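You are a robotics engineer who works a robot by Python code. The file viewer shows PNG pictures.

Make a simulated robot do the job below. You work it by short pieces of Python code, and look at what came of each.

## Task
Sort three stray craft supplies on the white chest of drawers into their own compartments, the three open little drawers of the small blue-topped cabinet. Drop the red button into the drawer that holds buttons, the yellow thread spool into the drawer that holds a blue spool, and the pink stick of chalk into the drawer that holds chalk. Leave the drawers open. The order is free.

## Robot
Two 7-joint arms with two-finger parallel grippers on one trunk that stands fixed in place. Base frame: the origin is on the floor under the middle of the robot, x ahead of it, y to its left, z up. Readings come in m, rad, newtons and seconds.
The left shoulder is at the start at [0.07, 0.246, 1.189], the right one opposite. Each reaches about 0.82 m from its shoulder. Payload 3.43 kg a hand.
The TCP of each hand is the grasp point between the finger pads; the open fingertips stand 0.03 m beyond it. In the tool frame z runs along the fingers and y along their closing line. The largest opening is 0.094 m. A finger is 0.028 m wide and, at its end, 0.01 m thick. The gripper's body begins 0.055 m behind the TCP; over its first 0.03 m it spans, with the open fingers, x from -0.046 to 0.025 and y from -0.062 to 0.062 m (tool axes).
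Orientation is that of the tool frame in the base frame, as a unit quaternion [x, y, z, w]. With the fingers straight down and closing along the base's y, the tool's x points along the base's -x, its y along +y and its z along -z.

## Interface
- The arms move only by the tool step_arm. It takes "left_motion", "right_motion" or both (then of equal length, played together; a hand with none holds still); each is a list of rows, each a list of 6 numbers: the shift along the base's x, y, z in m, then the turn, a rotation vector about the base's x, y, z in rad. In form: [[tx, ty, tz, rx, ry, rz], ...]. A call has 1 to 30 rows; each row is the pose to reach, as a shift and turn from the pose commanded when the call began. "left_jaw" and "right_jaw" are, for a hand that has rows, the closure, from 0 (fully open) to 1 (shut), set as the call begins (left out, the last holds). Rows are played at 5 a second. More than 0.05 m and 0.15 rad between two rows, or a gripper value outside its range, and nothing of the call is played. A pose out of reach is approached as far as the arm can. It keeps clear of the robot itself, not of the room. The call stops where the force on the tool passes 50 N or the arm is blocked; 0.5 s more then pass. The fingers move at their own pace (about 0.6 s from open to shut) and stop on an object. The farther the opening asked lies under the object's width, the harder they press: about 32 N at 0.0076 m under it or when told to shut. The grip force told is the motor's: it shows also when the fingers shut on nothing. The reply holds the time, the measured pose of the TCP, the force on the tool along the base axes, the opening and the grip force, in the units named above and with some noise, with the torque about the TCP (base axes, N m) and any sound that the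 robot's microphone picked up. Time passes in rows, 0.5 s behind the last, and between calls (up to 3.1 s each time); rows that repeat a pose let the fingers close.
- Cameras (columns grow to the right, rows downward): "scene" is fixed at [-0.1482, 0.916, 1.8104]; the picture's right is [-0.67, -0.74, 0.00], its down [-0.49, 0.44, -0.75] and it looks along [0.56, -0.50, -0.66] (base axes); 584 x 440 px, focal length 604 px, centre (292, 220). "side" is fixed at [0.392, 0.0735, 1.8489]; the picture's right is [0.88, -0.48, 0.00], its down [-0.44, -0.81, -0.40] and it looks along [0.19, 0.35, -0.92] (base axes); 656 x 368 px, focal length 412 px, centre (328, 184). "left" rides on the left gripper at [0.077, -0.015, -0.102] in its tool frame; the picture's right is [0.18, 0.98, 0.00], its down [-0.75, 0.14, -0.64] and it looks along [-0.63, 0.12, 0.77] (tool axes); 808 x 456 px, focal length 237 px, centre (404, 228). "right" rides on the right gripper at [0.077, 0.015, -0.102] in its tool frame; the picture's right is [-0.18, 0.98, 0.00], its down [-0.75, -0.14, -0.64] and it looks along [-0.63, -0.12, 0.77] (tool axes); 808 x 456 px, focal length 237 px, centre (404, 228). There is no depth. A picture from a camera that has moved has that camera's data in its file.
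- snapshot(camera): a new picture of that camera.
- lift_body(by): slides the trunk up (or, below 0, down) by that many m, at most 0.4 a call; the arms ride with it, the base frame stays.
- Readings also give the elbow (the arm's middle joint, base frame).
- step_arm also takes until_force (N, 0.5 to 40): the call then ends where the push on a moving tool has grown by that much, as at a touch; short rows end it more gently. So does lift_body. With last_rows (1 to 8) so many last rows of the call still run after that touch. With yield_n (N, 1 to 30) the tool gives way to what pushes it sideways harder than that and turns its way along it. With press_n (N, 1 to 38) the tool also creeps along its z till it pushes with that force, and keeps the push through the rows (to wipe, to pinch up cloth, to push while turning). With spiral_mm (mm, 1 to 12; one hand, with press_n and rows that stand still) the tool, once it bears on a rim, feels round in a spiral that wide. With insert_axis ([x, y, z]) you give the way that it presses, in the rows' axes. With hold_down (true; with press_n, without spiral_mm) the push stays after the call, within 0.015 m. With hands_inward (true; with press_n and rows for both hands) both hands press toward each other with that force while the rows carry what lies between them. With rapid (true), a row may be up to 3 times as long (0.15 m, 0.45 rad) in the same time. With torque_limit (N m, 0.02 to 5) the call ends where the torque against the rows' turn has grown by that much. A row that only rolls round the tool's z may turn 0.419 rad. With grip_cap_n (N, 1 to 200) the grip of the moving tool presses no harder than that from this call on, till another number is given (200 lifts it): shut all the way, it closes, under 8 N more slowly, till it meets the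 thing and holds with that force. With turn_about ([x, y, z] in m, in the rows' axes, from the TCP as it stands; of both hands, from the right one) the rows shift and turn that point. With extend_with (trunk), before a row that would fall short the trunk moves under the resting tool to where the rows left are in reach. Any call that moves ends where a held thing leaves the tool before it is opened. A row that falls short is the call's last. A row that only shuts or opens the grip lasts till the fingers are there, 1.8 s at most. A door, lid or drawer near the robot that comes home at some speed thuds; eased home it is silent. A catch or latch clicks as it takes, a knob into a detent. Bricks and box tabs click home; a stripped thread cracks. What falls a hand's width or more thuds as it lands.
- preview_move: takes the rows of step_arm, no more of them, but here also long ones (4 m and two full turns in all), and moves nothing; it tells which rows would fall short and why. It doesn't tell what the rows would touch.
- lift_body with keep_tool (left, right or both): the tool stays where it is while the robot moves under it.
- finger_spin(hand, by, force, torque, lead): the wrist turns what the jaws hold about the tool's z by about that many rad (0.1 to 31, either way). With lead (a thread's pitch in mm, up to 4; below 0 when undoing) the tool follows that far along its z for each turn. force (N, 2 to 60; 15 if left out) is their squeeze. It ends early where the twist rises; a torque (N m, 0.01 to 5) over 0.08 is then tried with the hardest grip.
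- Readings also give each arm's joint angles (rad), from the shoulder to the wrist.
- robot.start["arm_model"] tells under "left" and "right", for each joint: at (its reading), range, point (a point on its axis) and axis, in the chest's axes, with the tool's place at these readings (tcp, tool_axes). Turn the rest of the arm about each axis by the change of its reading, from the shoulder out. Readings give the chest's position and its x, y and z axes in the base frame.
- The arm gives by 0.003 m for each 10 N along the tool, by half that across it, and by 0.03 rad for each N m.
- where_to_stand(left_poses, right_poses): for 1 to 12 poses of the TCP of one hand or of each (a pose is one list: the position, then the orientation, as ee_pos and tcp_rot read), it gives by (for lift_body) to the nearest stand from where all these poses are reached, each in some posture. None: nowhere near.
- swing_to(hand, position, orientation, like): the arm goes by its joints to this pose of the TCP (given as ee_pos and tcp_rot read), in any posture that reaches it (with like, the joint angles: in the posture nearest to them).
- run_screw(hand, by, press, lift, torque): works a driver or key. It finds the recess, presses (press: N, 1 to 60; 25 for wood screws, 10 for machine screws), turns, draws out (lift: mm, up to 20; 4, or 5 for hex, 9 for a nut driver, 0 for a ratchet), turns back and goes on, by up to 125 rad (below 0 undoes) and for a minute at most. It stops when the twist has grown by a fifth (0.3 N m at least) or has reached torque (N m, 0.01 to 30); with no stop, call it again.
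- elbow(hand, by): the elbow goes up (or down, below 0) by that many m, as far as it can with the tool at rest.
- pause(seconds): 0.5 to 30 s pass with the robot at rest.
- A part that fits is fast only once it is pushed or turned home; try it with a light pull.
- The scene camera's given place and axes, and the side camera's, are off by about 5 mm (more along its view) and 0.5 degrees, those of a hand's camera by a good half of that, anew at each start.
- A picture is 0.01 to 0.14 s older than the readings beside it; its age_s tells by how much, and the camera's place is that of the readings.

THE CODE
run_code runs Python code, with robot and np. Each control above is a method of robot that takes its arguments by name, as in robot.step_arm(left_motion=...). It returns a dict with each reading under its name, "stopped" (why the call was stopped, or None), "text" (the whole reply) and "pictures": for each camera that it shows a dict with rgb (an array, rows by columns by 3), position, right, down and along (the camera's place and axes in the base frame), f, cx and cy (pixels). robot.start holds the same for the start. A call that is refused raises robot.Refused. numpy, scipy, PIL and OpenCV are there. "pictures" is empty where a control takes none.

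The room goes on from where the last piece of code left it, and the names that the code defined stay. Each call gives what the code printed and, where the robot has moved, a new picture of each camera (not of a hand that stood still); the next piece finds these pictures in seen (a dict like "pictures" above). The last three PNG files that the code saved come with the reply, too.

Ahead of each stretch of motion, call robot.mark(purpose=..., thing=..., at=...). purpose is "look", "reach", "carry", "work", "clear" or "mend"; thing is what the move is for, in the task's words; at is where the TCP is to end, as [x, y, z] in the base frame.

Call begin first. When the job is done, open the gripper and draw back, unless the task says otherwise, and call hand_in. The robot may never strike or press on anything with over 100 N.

Request:
begin()

```text
The code runs in /workdir/runs/start0.
clock: 0.0
left_ee_pos: [0.3704, 0.4553, 1.2233]
left_tcp_rot: [0.0, 1.0, -0.001, 0.0]
left_contact_force: [-0.1, 0.5, -0.1]
left_wrist_torque: [-0.03, -0.01, -0.04]
left_gripper_width: 0.0939
left_finger_force: 0.1
left_joint angles: [2.894, -0.243, -0.855, 1.829, 0.831, -1.6, -0.435]
left_elbow: [0.1588, 0.1978, 1.4641]
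right_ee_pos: [0.4233, 0.0212, 1.2023]
right_tcp_rot: [-0.001, 1.0, 0.001, 0.001]
right_contact_force: [0.4, -0.2, -0.4]
right_wrist_torque: [-0.03, 0.03, 0.03]
right_gripper_width: 0.094
right_finger_force: 0.1
right_joint angles: [2.615, 0.101, 0.979, 1.555, 2.154, 1.641, -2.635]
right_elbow: [0.234, -0.2514, 1.433]
trunk travel left (down, up): [-0.769, 0.071]
chest position: [-0.0001, 0.0003, 1.1887]
chest axes: [[1.0, 0.0004, -0.0001], [-0.0004, 1.0, -0.0001], [0.0001, 0.0001, 1.0]]
at 0 s; pictures: scene, right, left, side
```

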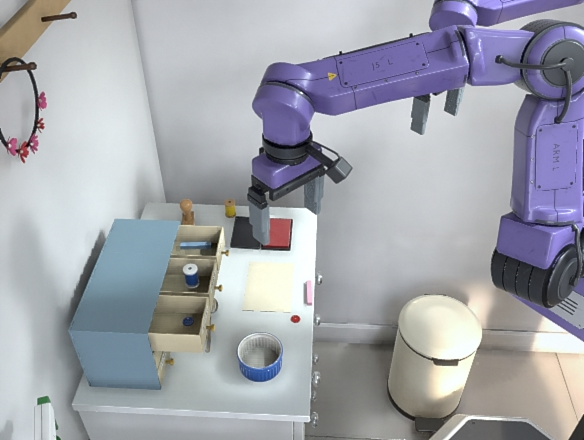

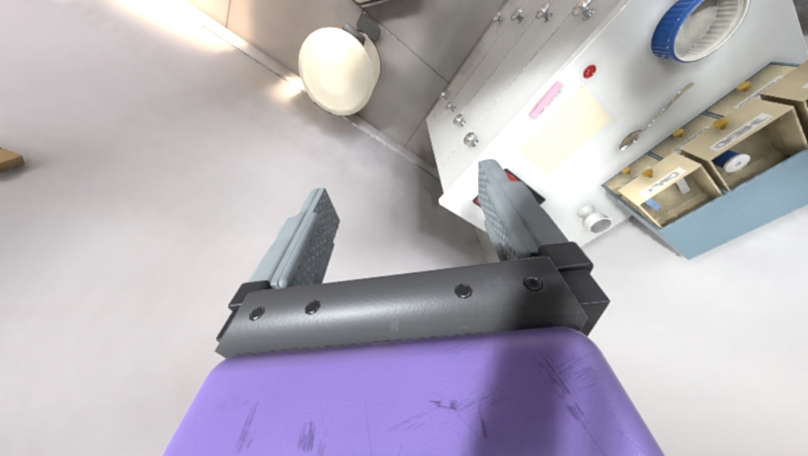

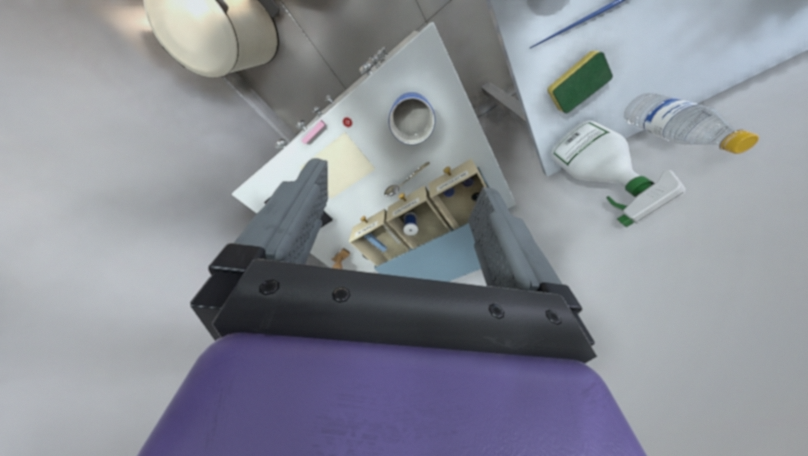

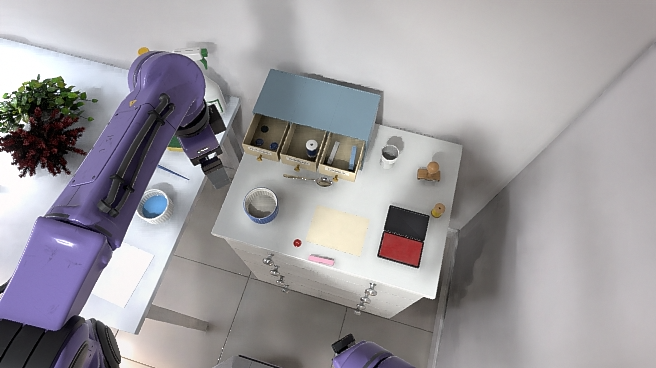

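```python
from PIL import Image
import cv2
P = robot.start["pictures"]
print(robot.start.keys())
for k,v in P.items():
    print(k, {a:(np.round(b,4).tolist() if a!='rgb' else b.shape) for a,b in v.items()})
print(robot.start["arm_model"])
def crop(p,x0,y0,x1,y1,s,name):
    im=Image.fromarray(p['rgb']).crop((x0,y0,x1,y1)).resize(((x1-x0)*s,(y1-y0)*s),Image.BICUBIC)
    im.save(name)
crop(P['side'],200,50,480,320,4,'a.png')
crop(P['scene'],60,180,340,430,4,'b.png')
crop(P['left'],220,10,530,290,4,'c.png')
```

```text
dict_keys(['stopped', 'text', 'clock', 'left_ee_pos', 'left_tcp_rot', 'left_contact_force', 'left_wrist_torque', 'left_gripper_width', 'left_finger_force', 'left_joint angles', 'left_elbow', 'right_ee_pos', 'right_tcp_rot', 'right_contact_force', 'right_wrist_torque', 'right_gripper_width', 'right_finger_force', 'right_joint angles', 'right_elbow', 'trunk travel left (down, up)', 'chest position', 'chest axes', 'pictures', 'arm_model'])
scene {'position': [-0.1482, 0.916, 1.8104], 'right': [-0.6687, -0.7435, 0.0], 'down': [-0.4931, 0.4434, -0.7485], 'along': [0.5565, -0.5005, -0.6631], 'f': 604.4, 'cx': 292.0, 'cy': 220.0, 'age_s': 0.101, 'rgb': (440, 584, 3)}
right {'position': [0.3462, 0.0378, 1.3037], 'right': [0.183, 0.9831, 0.0022], 'down': [0.7524, -0.1415, 0.6434], 'along': [0.6327, -0.1161, -0.7656], 'f': 236.9, 'cx': 404.0, 'cy': 228.0, 'age_s': 0.042, 'rgb': (456, 808, 3)}
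left {'position': [0.294, 0.4403, 1.3244], 'right': [-0.1854, 0.9827, 0.001], 'down': [0.7533, 0.1415, 0.6423], 'along': [0.6311, 0.1198, -0.7664], 'f': 236.9, 'cx': 404.0, 'cy': 228.0, 'age_s': 0.02, 'rgb': (456, 808, 3)}
side {'position': [0.392, 0.0735, 1.8489], 'right': [0.8789, -0.477, 0.0], 'down': [-0.437, -0.8052, -0.4009], 'along': [0.1912, 0.3523, -0.9161], 'f': 411.8, 'cx': 328.0, 'cy': 184.0, 'age_s': 0.097, 'rgb': (368, 656, 3)}
{'left': {'at': [2.89376, -0.24243, -0.85539, 1.82945, 0.83043, -1.60134, -0.43529], 'range': [[-1.15192, 2.96706], [-0.40143, 2.56563], [-2.56563, 2.56563], [0.03491, 2.51327], [-2.86234, 2.86234], [-2.86234, 2.86234], [-3.00197, 3.00197]], 'point': [[0.0699, 0.1769, 0.0001], [0.0699, 0.2462, 0.0001], [0.0905, 0.2253, 0.0818], [0.1589, 0.1983, 0.273], [0.2348, 0.2794, 0.2759], [0.3705, 0.4545, 0.2245], [0.3706, 0.4545, 0.1695]], 'axis': [[0.0, -1.0, -0.0001], [-0.9695, 0.0, 0.2451], [-0.2379, 0.2402, -0.9411], [-0.6932, 0.6367, 0.3378], [-0.5968, -0.7698, 0.2262], [0.3647, -0.7855, 0.4999], [-0.0009, -0.0007, 1.0]], 'slides': [False, False, False, False, False, False, False], 'tcp': [0.3707, 0.4546, 0.0345], 'tool_axes': [[-1.0, -0.0001, -0.0009], [-0.0001, 1.0, 0.0007], [0.0009, 0.0007, -1.0]]}, 'right': {'at': [2.61415, 0.10158, 0.97861, 1.55596, 2.15304, 1.64096, -2.63632], 'range': [[-1.15192, 2.96706], [-0.40143, 2.56563], [-2.56563, 2.56563], [0.03491, 2.51327], [-2.86234, 2.86234], [-2.86234, 2.86234], [-3.00197, 3.00197]], 'point': [[0.0699, -0.1772, 0.0001], [0.0699, -0.2464, 0.0001], [0.1133, -0.2552, 0.0747], [0.2304, -0.2513, 0.2428], [0.3019, -0.1665, 0.2475], [0.423, 0.0209, 0.2031], [0.423, 0.021, 0.1481]], 'axis': [[0.0, -1.0, -0.0001], [0.8642, 0.0001, -0.5032], [0.5006, -0.1015, 0.8597], [-0.6885, 0.5553, 0.4664],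 [0.5321, 0.8238, -0.1953], [-0.4181, 0.7588, -0.4995], [0.0017, 0.0018, -1.0]], 'slides': [False, False, False, False, False, False, False], 'tcp': [0.4233, 0.0212, 0.0131], 'tool_axes': [[-1.0, 0.0003, -0.0017], [0.0003, 1.0, 0.0018], [0.0017, 0.0018, -1.0]]}}
at 0 s; pictures: a.png, b.png, c.png
```

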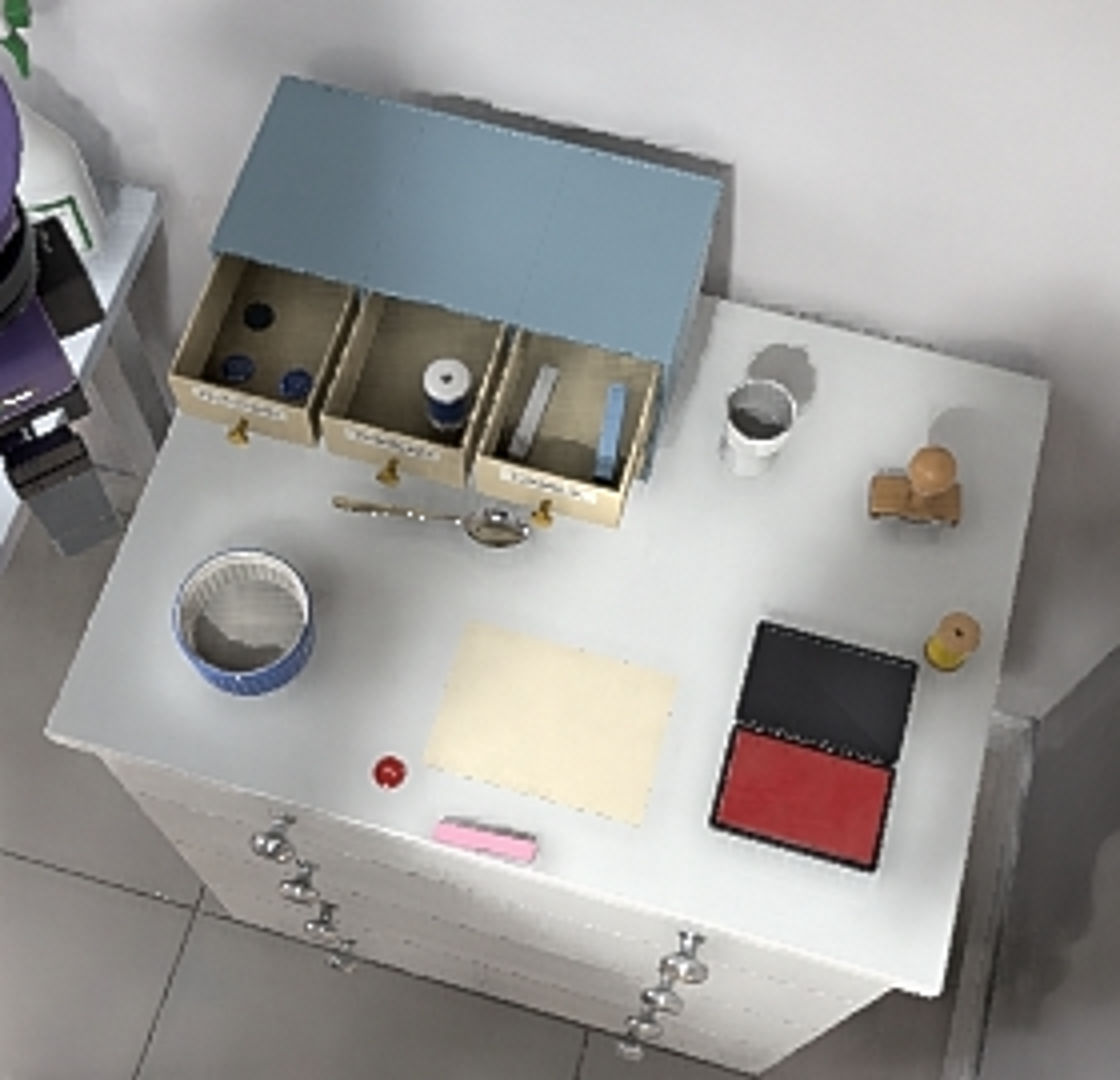

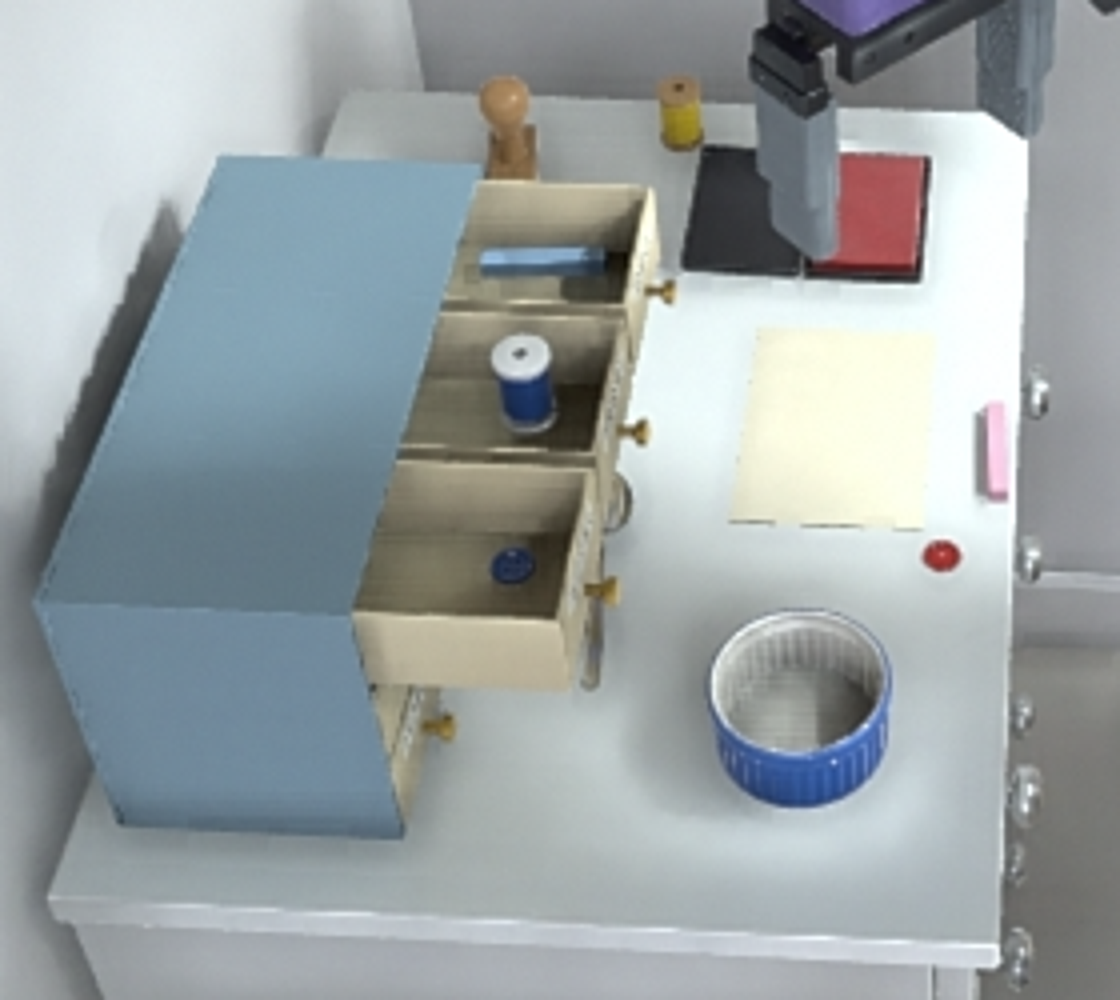

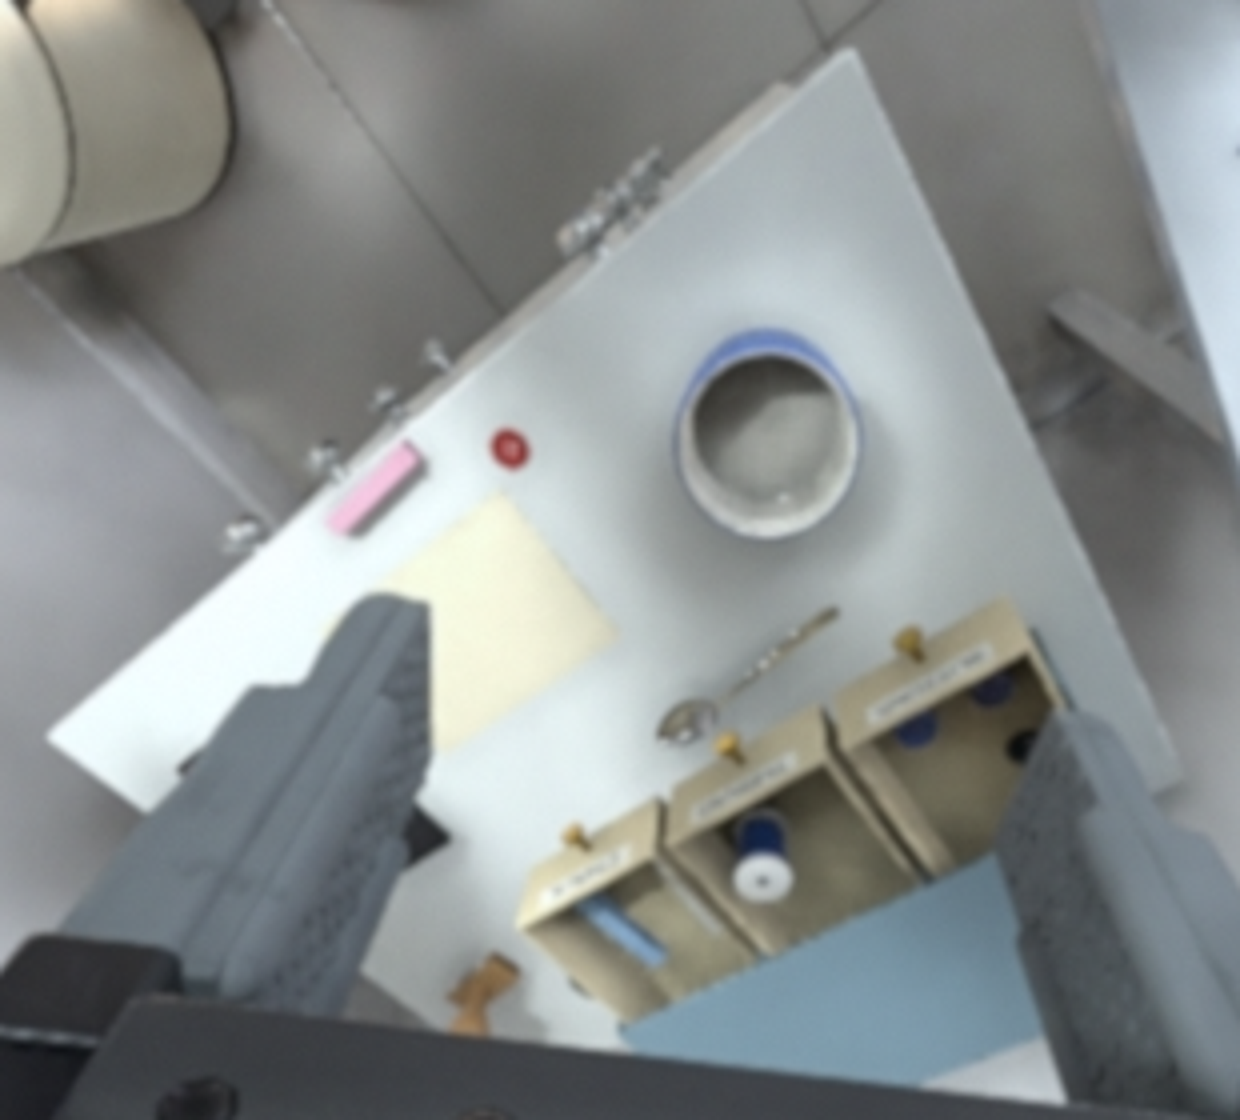

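```python
crop(P['right'],420,0,808,280,3,'a.png')
def ray(p,u,v):
    d=np.array(p['along'])+np.array(p['right'])*(u-p['cx'])/p['f']+np.array(p['down'])*(v-p['cy'])/p['f']
    return np.array(p['position']),d/np.linalg.norm(d)
def tri(obs):
    A=np.zeros((3,3));b=np.zeros(3);R=[]
    for p,u,v in obs:
        o,d=ray(p,u,v);M=np.eye(3)-np.outer(d,d);A+=M;b+=M@o;R.append((o,M))
    x=np.linalg.solve(A,b)
    return np.round(x,4),[round(float(np.linalg.norm(M@(x-o))),4) for o,M in R]
def onz(p,u,v,z):
    o,d=ray(p,u,v);return o+d*(z-o[2])/d[2]
def proj(p,X):
    d=np.array(X)-np.array(p['position']);z=d@np.array(p['along'])
    return np.array([p['cx']+p['f']*(d@np.array(p['right']))/z,p['cy']+p['f']*(d@np.array(p['down']))/z])
S=lambda x,y:(P['side'],200+x/4,50+y/4)
C=lambda x,y:(P['scene'],60+x/4,180+y/4)
L=lambda x,y:(P['left'],220+x/4,10+y/4)
Rr=lambda x,y:(P['right'],x,y)
pts={
'button':[S(389,772),C(941,555),L(510,448),Rr(590,71.5)],
'topFL':[S(47,733),C(1000,947),L(852,47)],
'topFR':[S(942,988),L(48,738),Rr(439,201)],
'topBR':[S(1049,381),C(349,91)],
'paperFL':[S(425,764),C(922,528),L(499,490),Rr(582,86.5)],
'paperBL':[S(472,622),C(730,521),L(619,634),Rr(610.5,120)],
'bluespooltop':[S(447,379),C(521,354),L(763,880),Rr(738.5,162.5)],
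'yspooltop':[S(959,633),C(680,88)],
'chalkmid':[S(486,842),C(996,448),L(370,487),Rr(546,100)],
'cabFL':[S(212,250),C(352,612)],
'cabFR':[S(671,364),C(480,165),L(620,1030)],
'cabBL':[S(284,76),C(36,602)],
'cabBR':[S(722,181),C(219,156),Rr(688,259)],
'd1FL':[S(171,374),C(562,621),L(1033,652)],
'd3FR':[S(627,490),C(652,188),L(520,925)],
'knob1':[S(238,433),C(612,590),L(908,640)],
'knob2':[S(388,474),C(643,432),L(727,744)],
'knob3':[S(542,515),C(670,292),L(574,834)],
'stamp':[S(933,470),C(504,98)],
}
for k,o in pts.items(): print(k,*tri(o))
```

```text
button [0.4613 0.3584 0.8015] [0.0082, 0.0029, 0.0062, 0.0047]
topFL [0.2733 0.4927 0.8002] [0.0053, 0.0027, 0.0065]
topFR [0.6939 0.0713 0.8033] [0.0101, 0.0032, 0.0077]
topBR [1.0015 0.3932 0.8073] [0.0056, 0.0056]
paperFL [0.4843 0.3525 0.7991] [0.0083, 0.0035, 0.0059, 0.0047]
paperBL [0.5577 0.4258 0.7983] [0.0082, 0.0033, 0.0065, 0.0044]
bluespooltop [0.5926 0.5166 0.9633] [0.0079, 0.0026, 0.0057, 0.0032]
yspooltop [0.8194 0.2585 0.8459] [0.004, 0.004]
chalkmid [0.4937 0.2872 0.8068] [0.0074, 0.0035, 0.0064, 0.0044]
cabFL [0.5004 0.6675 0.978 ] [0.0021, 0.0021]
cabFR [0.711  0.4583 0.9732] [0.0061, 0.0026, 0.0058]
cabBL [0.5966 0.7664 0.9791] [0.0032, 0.0032]
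cabBR [0.8128 0.558  0.9697] [0.0073, 0.0036, 0.0055]
d1FL [0.4447 0.5985 0.97  ] [0.0057, 0.0041, 0.0063]
d3FR [0.6445 0.3991 0.9678] [0.0079, 0.0045, 0.0059]
knob1 [0.4653 0.5583 0.9378] [0.0071, 0.0035, 0.0078]
knob2 [0.5332 0.4893 0.9383] [0.0067, 0.0042, 0.0077]
knob3 [0.6015 0.4209 0.9385] [0.0064, 0.0045, 0.0069]
stamp [0.8614 0.3579 0.8673] [0.0033, 0.0033]
at 0 s; pictures: a.png
```

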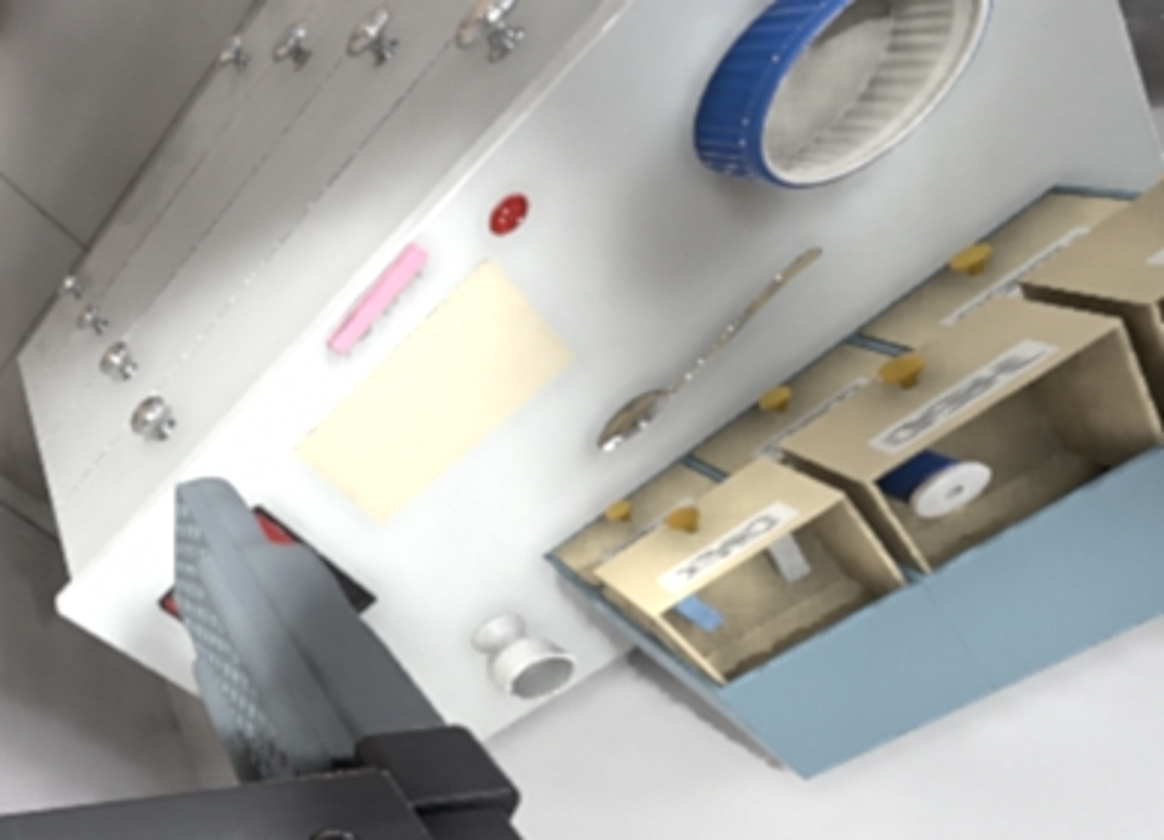

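```python
from scipy.optimize import least_squares
from scipy.spatial.transform import Rotation as Rot
names={id(P[k]):k for k in P}
R3=lambda x,y:(P['right'],420+x/3,y/3)
pts['button'][3]=R3(509,214)
pts['topFR'][2]=R3(57,603)
pts['paperFL'][3]=R3(489,258)
pts['paperBL'][3]=R3(576,358)
pts['bluespooltop'][3]=R3(953,490)
pts['chalkmid'][3]=R3(380,300)
pts['cabFR'].append(R3(722,688))
pts['cabBR'][2]=R3(806,778)
pts['knob2'].append(R3(900,369))
pts['knob3'].append(R3(682,518))
pts['d3FR'].append(R3(652,614))
pts['paperFR']=[S(642,825),C(936,333),R3(294,451)]
pts['paperBR']=[S(679,677),C(757,326),R3(381,522)]
def camcorr(p,x):
    q=dict(p);M=np.array([p['right'],p['down'],p['along']]).T
    M2=M@Rot.from_rotvec(x[3:6]).as_matrix()
    q['position']=np.array(p['position'])+M@x[:3]
    q['right'],q['down'],q['along']=M2.T
    return q
cams=['scene','side','left','right']
sig={'scene':[.004,.004,.008]+[.007]*3,'side':[.004,.004,.008]+[.007]*3,'left':[.002,.002,.004]+[.004]*3,'right':[.002,.002,.004]+[.004]*3}
def BA(pts,pix=0.5):
    keys=list(pts)
    x0=np.concatenate([np.zeros(24)]+[tri(pts[k])[0] for k in keys])
    def res(x):
        r=[x[6*i:6*i+6]/np.array(sig[c]) for i,c in enumerate(cams)]
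        cache={}
        for j,k in enumerate(keys):
            X=x[24+3*j:27+3*j]
            for p,u,v in pts[k]:
                i=cams.index(names[id(p)])
                if id(p) not in cache: cache[id(p)]=camcorr(p,x[6*i:6*i+6])
                r.append((proj(cache[id(p)],X)-[u,v])/pix)
        return np.concatenate(r)
    s=least_squares(res,x0,loss='soft_l1',f_scale=2.0)
    corr={c:s.x[6*i:6*i+6] for i,c in enumerate(cams)}
    print('rms',np.sqrt(np.mean(s.fun[24:]**2))*pix)
    return corr,{k:s.x[24+3*j:27+3*j] for j,k in enumerate(keys)}
corr,X=BA(pts)
U=np.array([1,-1,0])/2**.5;V=np.array([1,1,0])/2**.5
for c in cams: print(c,np.round(corr[c],4))
for k in X: print(k,np.round(X[k],4),'u,v',round(X[k]@U,4),round(X[k]@V,4))
```

```text
rms 0.3629930651735133
scene [-0.0027 -0.0017  0.0003  0.0029  0.0021 -0.0033]
side [ 0.0008  0.0028  0.0003 -0.0058  0.006   0.0037]
left [ 0.0003 -0.0007  0.0004 -0.0027  0.0052 -0.0001]
right [ 0.0001  0.0003 -0.0017  0.0002 -0.0002 -0.0014]
button [0.463  0.3551 0.8006] u,v 0.0763 0.5785
topFL [0.2758 0.4889 0.7977] u,v -0.1507 0.5407
topFR [0.7001 0.067  0.7936] u,v 0.4477 0.5424
topBR [1.0106 0.3836 0.7996] u,v 0.4433 0.9859
paperFL [0.4853 0.35   0.8001] u,v 0.0957 0.5906
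paperBL [0.5578 0.4235 0.8003] u,v 0.0949 0.6939
bluespooltop [0.5942 0.5139 0.963 ] u,v 0.0568 0.7836
yspooltop [0.8254 0.2491 0.8418] u,v 0.4075 0.7598
chalkmid [0.495  0.2845 0.8073] u,v 0.1489 0.5512
cabFL [0.5068 0.6615 0.9716] u,v -0.1094 0.8261
cabFR [0.7141 0.4556 0.9704] u,v 0.1828 0.8271
cabBL [0.6039 0.761  0.971 ] u,v -0.111 0.9651
cabBR [0.8133 0.5531 0.9707] u,v 0.184 0.9662
d1FL [0.4474 0.5955 0.9675] u,v -0.1047 0.7374
d3FR [0.6495 0.3952 0.9634] u,v 0.1798 0.7388
knob1 [0.4686 0.555  0.9341] u,v -0.061 0.7238
knob2 [0.5382 0.4855 0.9321] u,v 0.0373 0.7238
knob3 [0.6078 0.4165 0.9317] u,v 0.1353 0.7243
stamp [0.8684 0.349  0.8619] u,v 0.3673 0.8609
paperFR [0.589  0.2461 0.801 ] u,v 0.2425 0.5905
paperBR [0.6618 0.3205 0.8005] u,v 0.2414 0.6946
at 0 s; pictures: none, as the robot has not moved
```

```python
PC={k:camcorr(P[k],corr[k]) for k in P}
def uvz(u,v,z): return U*u+V*v+np.array([0,0,z])
def ortho(p,z,u0,u1,v0,v1,res,name=None,grid=0.02):
    us=np.arange(u0,u1,res);vs=np.arange(v1,v0,-res)
    uu,vv=np.meshgrid(us,vs)
    W=uu[...,None]*U+vv[...,None]*V+np.array([0,0,z])-np.array(p['position'])
    zz=W@np.array(p['along'])
    mx=p['cx']+p['f']*(W@np.array(p['right']))/zz-0.5;my=p['cy']+p['f']*(W@np.array(p['down']))/zz-0.5
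    im=cv2.remap(np.ascontiguousarray(p['rgb']),mx.astype('f4'),my.astype('f4'),cv2.INTER_CUBIC)
    if name:
        g=im.copy()
        for a in np.arange(np.ceil(u0/grid)*grid,u1,grid):
            x=int(round((a-u0)/res));cv2.line(g,(x,0),(x,g.shape[0]),(0,255,0),1)
        for a in np.arange(np.ceil(v0/grid)*grid,v1,grid):
            y=int(round((v1-a)/res));cv2.line(g,(0,y),(g.shape[1],y),(0,255,0),1)
        g=cv2.addWeighted(im,.75,g,.25,0)
        for a in np.arange(np.ceil(u0/grid)*grid,u1,grid):
            x=int(round((a-u0)/res));cv2.putText(g,'%.2f'%a,(x+1,12),0,.4,(255,0,0),1)
        for a in np.arange(np.ceil(v0/grid)*grid,v1,grid):
            y=int(round((v1-a)/res));cv2.putText(g,'%.2f'%a,(0,y-2),0,.4,(255,0,0),1)
        Image.fromarray(g).save(name)
    return im
ortho(PC['side'],0.803,-0.16,0.46,0.52,1.0,0.0005,'a.png')
ortho(PC['side'],0.918,-0.13,0.21,0.70,0.87,0.0003,'b.png')
Sc=lambda x,y:(PC['side'],200+x/4,50+y/4)
Cc=lambda x,y:(PC['scene'],60+x/4,180+y/4)
Lc=lambda x,y:(PC['left'],220+x/4,10+y/4)
def show(k,o):
    x,r=tri(o);print(k,x,'uv',round(x@U,4),round(x@V,4),r)
show('bluebutton',[Sc(296,384),Cc(513,565),Lc(915,727)])
show('bluechalk',[Sc(611,428),Cc(543,255)])
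show('inkFL',[Sc(712,822),Cc(921,272)])
show('inkFR',[Sc(876,865),Cc(932,157)])
show('inkBL',[Sc(761,620),Cc(684,268)])
show('bowl',[Sc(243,610),Cc(801,682),Lc(769,445)])
AM=robot.start['arm_model']['left']
def fk(q,AM=AM):
    T=np.eye(4);pts_=[]
    for i in range(7):
        a=np.array(AM['axis'][i]);a/=np.linalg.norm(a);p=np.array(AM['point'][i])
        pts_.append((T@np.r_[p,1])[:3])
        R=Rot.from_rotvec(a*(q[i]-AM['at'][i])).as_matrix()
        Ti=np.eye(4);Ti[:3,:3]=R;Ti[:3,3]=p-R@p;T=T@Ti
    return (T@np.r_[AM['tcp'],1])[:3],T[:3,:3]@np.array(AM['tool_axes']).T,np.array(pts_)
R0=Rot.from_quat([0,1,0,0])
def ori(yaw,tilt=0,az=0):
    a=np.radians(az)
    return Rot.from_rotvec(np.radians(tilt)*np.array([np.sin(a),-np.cos(a),0]))*Rot.from_euler('z',yaw,degrees=True)*R0
sp=np.array([0.8254,0.2491,0.825])
for yaw in (0,180):
  for t in (40,45,50,55,60,65):
    R=ori(yaw,t,0);p=sp-0.012*R.apply([0,0,1])
    r=robot.where_to_stand(left_poses=[list(p)+list(R.as_quat())])
    print(yaw,t,np.round(R.apply([0,0,1]),2),r['text'])
```

```text
bluebutton [0.5176 0.5758 0.9233] uv -0.0412 0.7732 [0.0007, 0.0011, 0.001]
bluechalk [0.6741 0.4491 0.9318] uv 0.1591 0.7942 [0.0002, 0.0002]
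inkFL [0.6264 0.2247 0.8095] uv 0.284 0.6018 [0.0004, 0.0004]
inkFR [0.7016 0.1504 0.8089] uv 0.3898 0.6025 [0.0022, 0.0022]
inkBL [0.7274 0.3263 0.8061] uv 0.2836 0.7451 [0.0016, 0.0016]
bowl [0.4239 0.4842 0.8463] uv -0.0426 0.6421 [0.001, 0.0005, 0.0004]
0 40 [ 0.64  0.   -0.77] by: None
0 45 [ 0.71  0.   -0.71] by: None
0 50 [ 0.77  0.   -0.64] by: None
0 55 [ 0.82  0.   -0.57] by: -0.2
0 60 [ 0.87  0.   -0.5 ] by: -0.2
0 65 [ 0.91  0.   -0.42] by: -0.2
180 40 [ 0.64  0.   -0.77] by: None
180 45 [ 0.71  0.   -0.71] by: None
180 50 [ 0.77 -0.   -0.64] by: None
180 55 [ 0.82  0.   -0.57] by: -0.2
180 60 [ 0.87  0.   -0.5 ] by: -0.2
180 65 [ 0.91 -0.   -0.42] by: -0.2
at 0 s; pictures: scene, side, a.png, b.png
```

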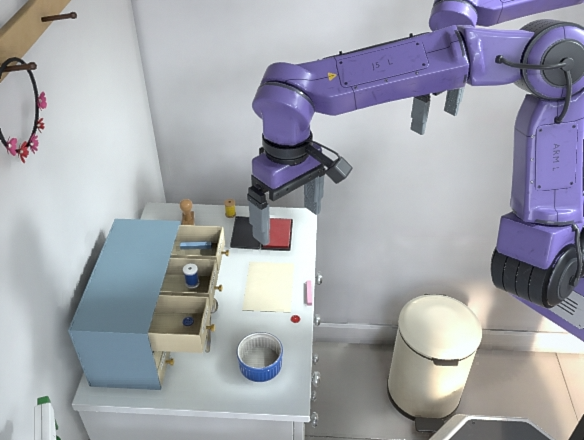

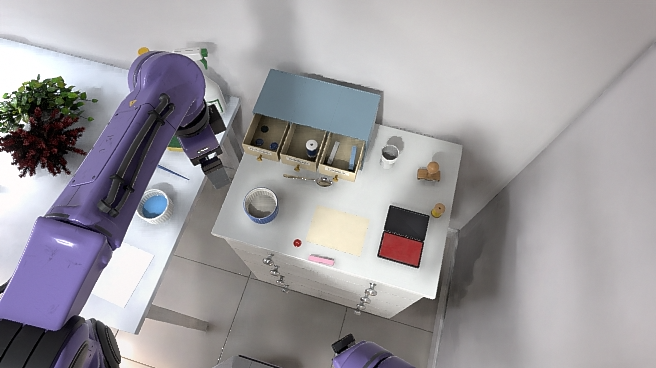

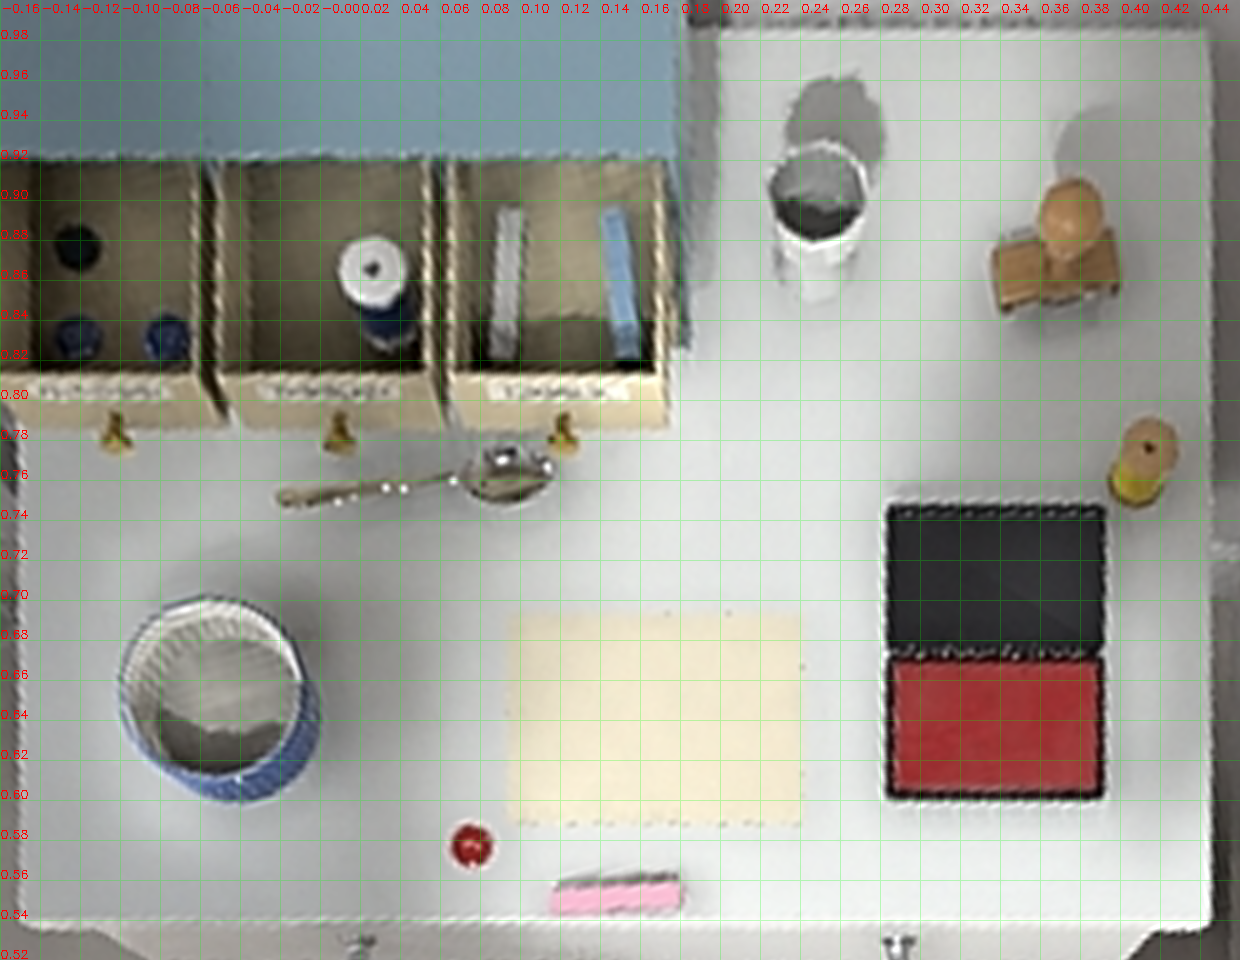

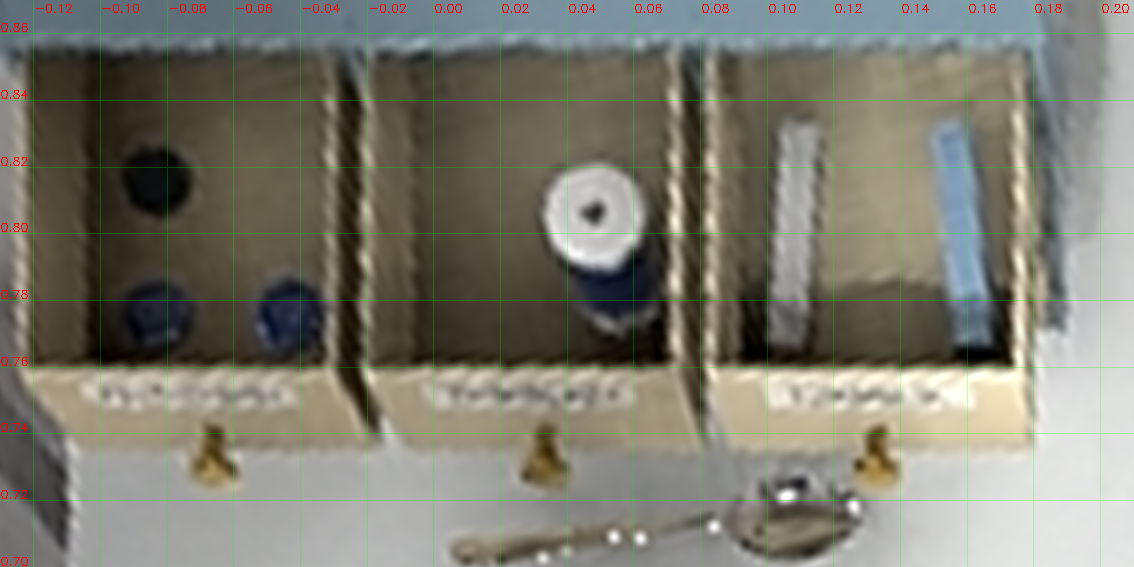

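```python
lo,hi=np.array(AM['range']).T
def swivel(q):
    _,_,pp=fk(q);s,e,w=pp[1],pp[3],pp[5]
    a=(w-s)/np.linalg.norm(w-s);up=np.array([0,0,1.])-a*a[2];up/=np.linalg.norm(up);lf=np.cross(up,a)
    return np.arctan2((e-s)@lf,(e-s)@up)
def ik(p,R,q0,cz,w=0.02):
    def res(q):
        t,M,_=fk(q)
        return np.r_[(t+[0,0,cz]-p)*10,Rot.from_matrix(M@R.as_matrix().T).as_rotvec()*3,(q-q0)*w]
    s=least_squares(res,q0);return s.x,np.linalg.norm(s.fun[:6])
from scipy.spatial.transform import Slerp
def sim(way,cz,q=None):
    q=np.array(AM['at']) if q is None else np.array(q);p,M,_=fk(q);p=p+[0,0,cz];R=Rot.from_matrix(M)
    for n,p2,R2 in way:
        sl=Slerp([0,1],Rot.concatenate([R,R2]));mx=0;m6=9
        for t in np.linspace(0,1,13)[1:]:
            q2,e=ik(p+(np.array(p2)-p)*t,sl(t),q,cz);mx=max(mx,abs(q2-q).max());q=q2;m6=min(m6,abs(q[5]))
        p,R=np.array(p2),R2
        print(n.ljust(8),np.round(q,2),'err %.3f'%e,'step %.2f'%mx,'min6 %.2f'%m6,'sw %.0f'%np.degrees(swivel(q)),'LIM' if ((q<lo)|(q>hi)).any() else '')
Rs=ori(180,57,0)
def ways(y3):
    Rc=ori(-45,15,-45) if y3==45 else ori(-45,15,135)
    return [('btn',[0.463,0.355,0.831],ori(-45)),('up',[0.463,0.38,1.02],ori(-45)),('d1h',uvz(-.05,.79,1.02),ori(-45)),('d1',uvz(-.05,.79,.96),ori(-45)),('d1h',uvz(-.05,.79,1.02),ori(-45)),
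     ('chalk',[0.495,0.2845,0.833],Rc),('d3h',uvz(.133,.78,1.02),ori(y3,15,45)),('d3',uvz(.133,.78,.96),ori(y3,15,45)),('d3h',uvz(.133,.78,1.02),ori(y3,15,45)),
     ('sph',[0.76,0.249,.90],Rs),('sp',[0.81,0.249,.845],Rs),('up',[0.7,0.3,1.02],Rs),('d2h',uvz(.02,.785,1.02),ori(-135,57,45)),('d2',uvz(.02,.785,.97),ori(-135,57,45))]
for y3 in (-135,45):
    print(y3);sim(ways(y3),1.02)
```

```text
-135
btn      [ 2.54 -0.16 -0.42  1.92  0.76 -0.9  -1.21] err 0.000 step 0.07 min6 0.90 sw -21 
up       [ 2.82 -0.18 -0.54  1.7   0.76 -1.5  -0.93] err 0.000 step 0.05 min6 0.95 sw -20 
d1h      [ 2.37  0.41 -0.63  0.76  0.78 -1.88 -0.91] err 0.000 step 0.14 min6 1.51 sw -11 
d1       [ 2.34  0.38 -0.64  0.92  0.73 -1.65 -1.04] err 0.000 step 0.02 min6 1.65 sw -13 
d1h      [ 2.37  0.41 -0.63  0.76  0.78 -1.88 -0.91] err 0.000 step 0.02 min6 1.67 sw -11 
chalk    [ 2.4  -0.41 -0.35  1.69  0.74 -1.2  -0.76] err 0.000 step 0.20 min6 1.20 sw -31 LIM
d3h      [ 2.33  0.21 -0.26  0.8   0.37 -1.52 -2.22] err 0.000 step 0.16 min6 1.21 sw -3 
d3       [ 2.31  0.2  -0.27  0.95  0.31 -1.31 -2.29] err 0.000 step 0.02 min6 1.31 sw -4 
d3h      [ 2.33  0.21 -0.26  0.8   0.37 -1.52 -2.22] err 0.000 step 0.02 min6 1.32 sw -3 
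sph      [ 2.25 -0.   -0.01  1.31 -0.17  0.07 -3.01] err 0.000 step 0.17 min6 0.03 sw -1 LIM
sp       [ 1.94  0.01  0.01  0.93 -0.15 -0.03 -2.99] err 0.000 step 0.04 min6 0.00 sw 1 
up       [ 2.64  0.18  0.01  1.57 -0.21 -0.09 -3.06] err 0.000 step 0.09 min6 0.00 sw 9 LIM
d2h      [ 2.65 -0.12 -0.63  1.78  0.07 -0.08 -2.73] err 0.000 step 0.06 min6 0.02 sw -22 
d2       [ 2.56 -0.11 -0.62  1.82  0.06  0.06 -2.74] err 0.000 step 0.01 min6 0.00 sw -24 
45
btn      [ 2.54 -0.16 -0.42  1.92  0.76 -0.9  -1.21] err 0.000 step 0.07 min6 0.90 sw -21 
up       [ 2.82 -0.18 -0.54  1.7   0.76 -1.5  -0.93] err 0.000 step 0.05 min6 0.95 sw -20 
d1h      [ 2.37  0.41 -0.63  0.76  0.78 -1.88 -0.91] err 0.000 step 0.14 min6 1.51 sw -11 
d1       [ 2.34  0.38 -0.64  0.92  0.73 -1.65 -1.04] err 0.000 step 0.02 min6 1.65 sw -13 
d1h      [ 2.37  0.41 -0.63  0.76  0.78 -1.88 -0.91] err 0.000 step 0.02 min6 1.67 sw -11 
chalk    [ 2.62 -0.06 -0.24  1.97  0.88 -0.73 -1.32] err 0.000 step 0.21 min6 0.73 sw -10 
d3h      [ 2.22  0.01 -0.75  0.8   0.97 -1.57  0.73] err 0.000 step 0.23 min6 0.78 sw -35 
d3       [ 2.18 -0.04 -0.75  0.95  0.96 -1.38  0.62] err 0.000 step 0.02 min6 1.38 sw -36 
d3h      [ 2.22  0.01 -0.75  0.8   0.97 -1.57  0.74] err 0.000 step 0.02 min6 1.40 sw -35 
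sph      [ 2.18 -0.31 -0.39  1.31  2.08 -0.32  1.64] err 0.000 step 0.22 min6 0.32 sw -28 
sp       [ 1.9  -0.21 -0.41  0.93  1.72 -0.23  1.95] err 0.000 step 0.06 min6 0.23 sw -27 
up       [ 2.54 -0.29 -0.43  1.57  1.74 -0.49  1.95] err 0.000 step 0.10 min6 0.25 sw -27 
d2h      [ 2.47 -0.32 -0.85  1.78  1.49 -0.29  2.46] err 0.000 step 0.10 min6 0.27 sw -40 
d2       [ 2.38 -0.31 -0.83  1.82  1.99 -0.26  2.  ] err 0.000 step 0.06 min6 0.20 sw -42
at 0 s; pictures: none, as the robot has not moved
```

```python
from scipy.ndimage import gaussian_filter1d
last=robot.start
def cur(): return np.array(last['left_ee_pos']),Rot.from_quat(last['left_tcp_rot'])
def row(p,R,p0,R0_): return list(map(float,np.r_[np.array(p)-p0,(R*R0_.inv()).as_rotvec()]))
def plan(way,p0,R0_,smooth=0.12):
    """way: (pos,rot,seconds); corners are rounded, the ends eased"""
    ts=np.r_[0,np.cumsum([w[2] for w in way])]
    ps=np.array([p0]+[np.array(w[0],float) for w in way]);sl=Slerp(ts,Rot.concatenate([R0_]+[w[1] for w in way]))
    t=np.arange(-1,ts[-1]+1,0.01);tc=np.clip(t,0,ts[-1])
    pp=np.stack([np.interp(tc,ts,ps[:,i]) for i in range(3)],1);qq=sl(tc).as_quat()
    for i in range(1,len(qq)):
        if qq[i]@qq[i-1]<0: qq[i]*=-1
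    pp=gaussian_filter1d(pp,smooth*100,axis=0,mode='nearest');qq=gaussian_filter1d(qq,smooth*100,axis=0,mode='nearest')
    n=int(np.ceil((ts[-1]+0.2)/0.2-1e-6));out=[]
    for x in np.linspace(-0.1,ts[-1]+0.1,n+1)[1:-1]:
        i=int(round((x+1)*100));out.append((pp[i],Rot.from_quat(qq[i])))
    out.append((ps[-1],way[-1][1]))
    return out
def rep(r):
    print('stopped',r['stopped'],'| pos',r['left_ee_pos'],'rot',r['left_tcp_rot'],'F',r['left_contact_force'],'w',r['left_gripper_width'],'grip',r['left_finger_force'],'\n q',r['left_joint angles'],'chest',r['chest position'],[l for l in r['text'].split('\n') if 'sound' in l or 'heard' in l])
cmd=None
def go(way,jaw=None,preview=False,smooth=0.12,**kw):
    global last,cmd
    p0,R0_=cmd if cmd is not None else cur()
    rows=[row(p,R,p0,R0_) for p,R in plan(way,p0,R0_,smooth)]
    if preview:
        print(len(rows),robot.preview_move(left_motion=rows)['text']);return
    if jaw is not None: kw['left_jaw']=float(jaw)
    last=robot.step_arm(left_motion=rows,**kw);rep(last)
    cmd=None if last['stopped'] else (np.array(way[-1][0],float),way[-1][1])
    return last
def grip(jaw,n=1,**kw):
    global last
    last=robot.step_arm(left_motion=[[0]*6]*n,left_jaw=float(jaw),**kw);rep(last);return last
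J=lambda w:1-w/0.094
p0,Ri=cur()
for dz in (0.15,0.18):
  for y3 in (45,-135):
    rows=[row(np.array(p)+[0,0,dz],R,p0,Ri) for n,p,R in ways(y3)]
    print(dz,y3,robot.preview_move(left_motion=rows)['text'])
```

```text
0.15 45 left hand would fall short: row 13 (row 13: the arm is stretched; short by 0.172 m and 3.526 rad; another posture of the arm reaches the last pose; with extend_with the robot looks for a place from which the rows are in reach)
0.15 -135 left hand would fall short: row 10, 13 (row 10: the arm is stretched; short by 0.237 m and 4.817 rad; another posture of the arm reaches the last pose; with extend_with the robot looks for a place from which the rows are in reach)
0.18 45 left hand would fall short: row 13 (row 13: the arm is stretched; short by 0.178 m and 3.648 rad; another posture of the arm reaches the last pose; with extend_with the robot looks for a place from which the rows are in reach)
0.18 -135 left hand would fall short: row 10, 13 (row 10: the arm is stretched; short by 0.244 m and 4.957 rad; another posture of the arm reaches the last pose; with extend_with the robot looks for a place from which the rows are in reach)
at 0 s; pictures: scene, side
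```

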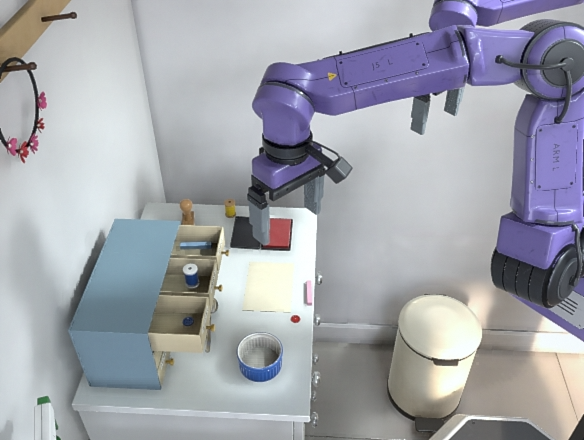

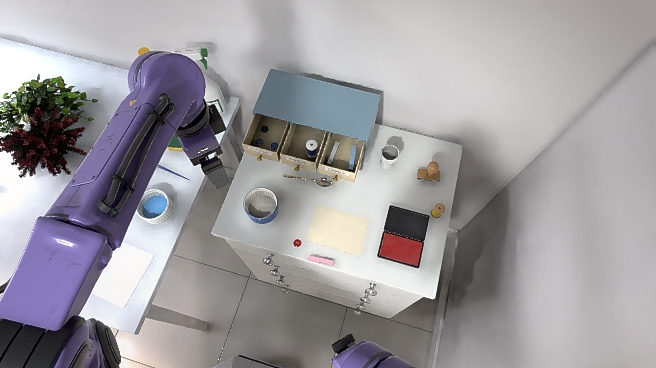

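```python
def unwrap(rows):
    prev=np.zeros(3);out=[]
    for r in rows:
        v=np.array(r[3:]);n=np.linalg.norm(v)
        if n>1e-6:
            v2=v*(n-2*np.pi)/n
            if np.linalg.norm(v2-prev)<np.linalg.norm(v-prev): v=v2
        prev=v;out.append(list(r[:3])+list(map(float,v)))
    return out
for dz in (0.12,0.15,0.18):
  for y3 in (45,-135):
    rows=unwrap([row(np.array(p)+[0,0,dz],R,p0,Ri) for n,p,R in ways(y3)])
    print(dz,y3,robot.preview_move(left_motion=rows)['text'])
for dz in (0.15,0.18,0.2):
  for t in (45,48,50,53):
    R=ori(180,t,0)
    w=ways(45)[:10]+[('s',np.array([0.8254,0.2491,0.833])-0.018*R.apply([0,0,1]),R)]
    rows=unwrap([row(np.array(p)+[0,0,dz],R,p0,Ri) for n,p,R in w])
    print(dz,t,robot.preview_move(left_motion=rows)['text'])
```

```text
0.12 45 every row is in reach
0.12 -135 every row is in reach
0.15 45 every row is in reach
0.15 -135 every row is in reach
0.18 45 every row is in reach
0.18 -135 every row is in reach
0.15 45 every row is in reach
0.15 48 every row is in reach
0.15 50 every row is in reach
0.15 53 every row is in reach
0.18 45 every row is in reach
0.18 48 every row is in reach
0.18 50 every row is in reach
0.18 53 every row is in reach
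0.2 45 every row is in reach
0.2 48 every row is in reach
0.2 50 every row is in reach
0.2 53 every row is in reach
at 0 s; pictures: scene, side
```

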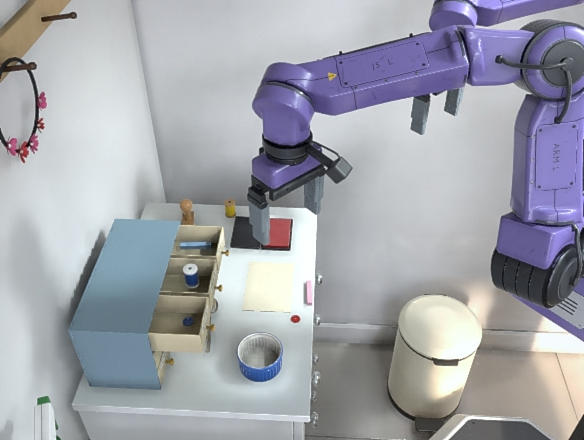

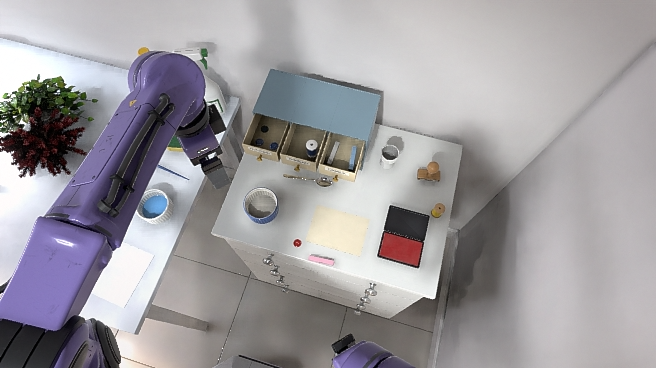

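```python
robot.mark(purpose="reach",thing="red button",at=[0.463,0.355,0.831])
last=robot.lift_body(by=-0.17);rep(last);cmd=None
r=go([([0.455,0.364,0.93],ori(0),1.0),([0.463,0.355,0.87],ori(0),0.6)],jaw=J(0.044))
print(r['text'])
```

```text
stopped None | pos [0.3717, 0.4564, 1.0551] rot [0.0, 1.0, -0.001, 0.001] F [-0.1, -0.1, 0.2] w 0.0939 grip 0.0 
 q [2.894, -0.243, -0.857, 1.827, 0.831, -1.604, -0.435] chest [-0.0007, 0.0, 1.0206] []
stopped None | pos [0.4627, 0.3529, 0.868] rot [0.0, 1.0, 0.002, -0.001] F [0.0, -0.4, -0.3] w 0.0441 grip 0.1 
 q [2.62, -0.202, -0.44, 1.916, 0.771, -1.021, -0.367] chest [0.0004, 0.0008, 1.0197] []
clock: 5.0
left_ee_pos: [0.4627, 0.3529, 0.868]
left_tcp_rot: [0.0, 1.0, 0.002, -0.001]
left_contact_force: [0.0, -0.4, -0.3]
left_wrist_torque: [0.0, -0.05, 0.0]
left_gripper_width: 0.0441
left_finger_force: 0.1
left_joint angles: [2.62, -0.202, -0.44, 1.916, 0.771, -1.021, -0.367]
left_elbow: [0.2351, 0.1996, 1.2513]
right_ee_pos: [0.4235, 0.0217, 1.0316]
right_tcp_rot: [-0.001, 1.0, 0.001, 0.001]
right_contact_force: [-0.1, -0.9, 0.2]
right_wrist_torque: [0.0, 0.05, -0.02]
right_gripper_width: 0.094
right_finger_force: 0.1
right_joint angles: [2.615, 0.099, 0.979, 1.553, 2.154, 1.642, -2.637]
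right_elbow: [0.2317, -0.2502, 1.2613]
left joints allow a turn about the tool's z of: [4.014, -0.524]
trunk travel left (down, up): [-0.599, 0.241]
chest position: [0.0004, 0.0008, 1.0197]
chest axes: [[1.0, 0.0, -0.0001], [0.0, 1.0, -0.0001], [0.0001, 0.0001, 1.0]]
at 5 s; pictures: scene, right, left, side
```

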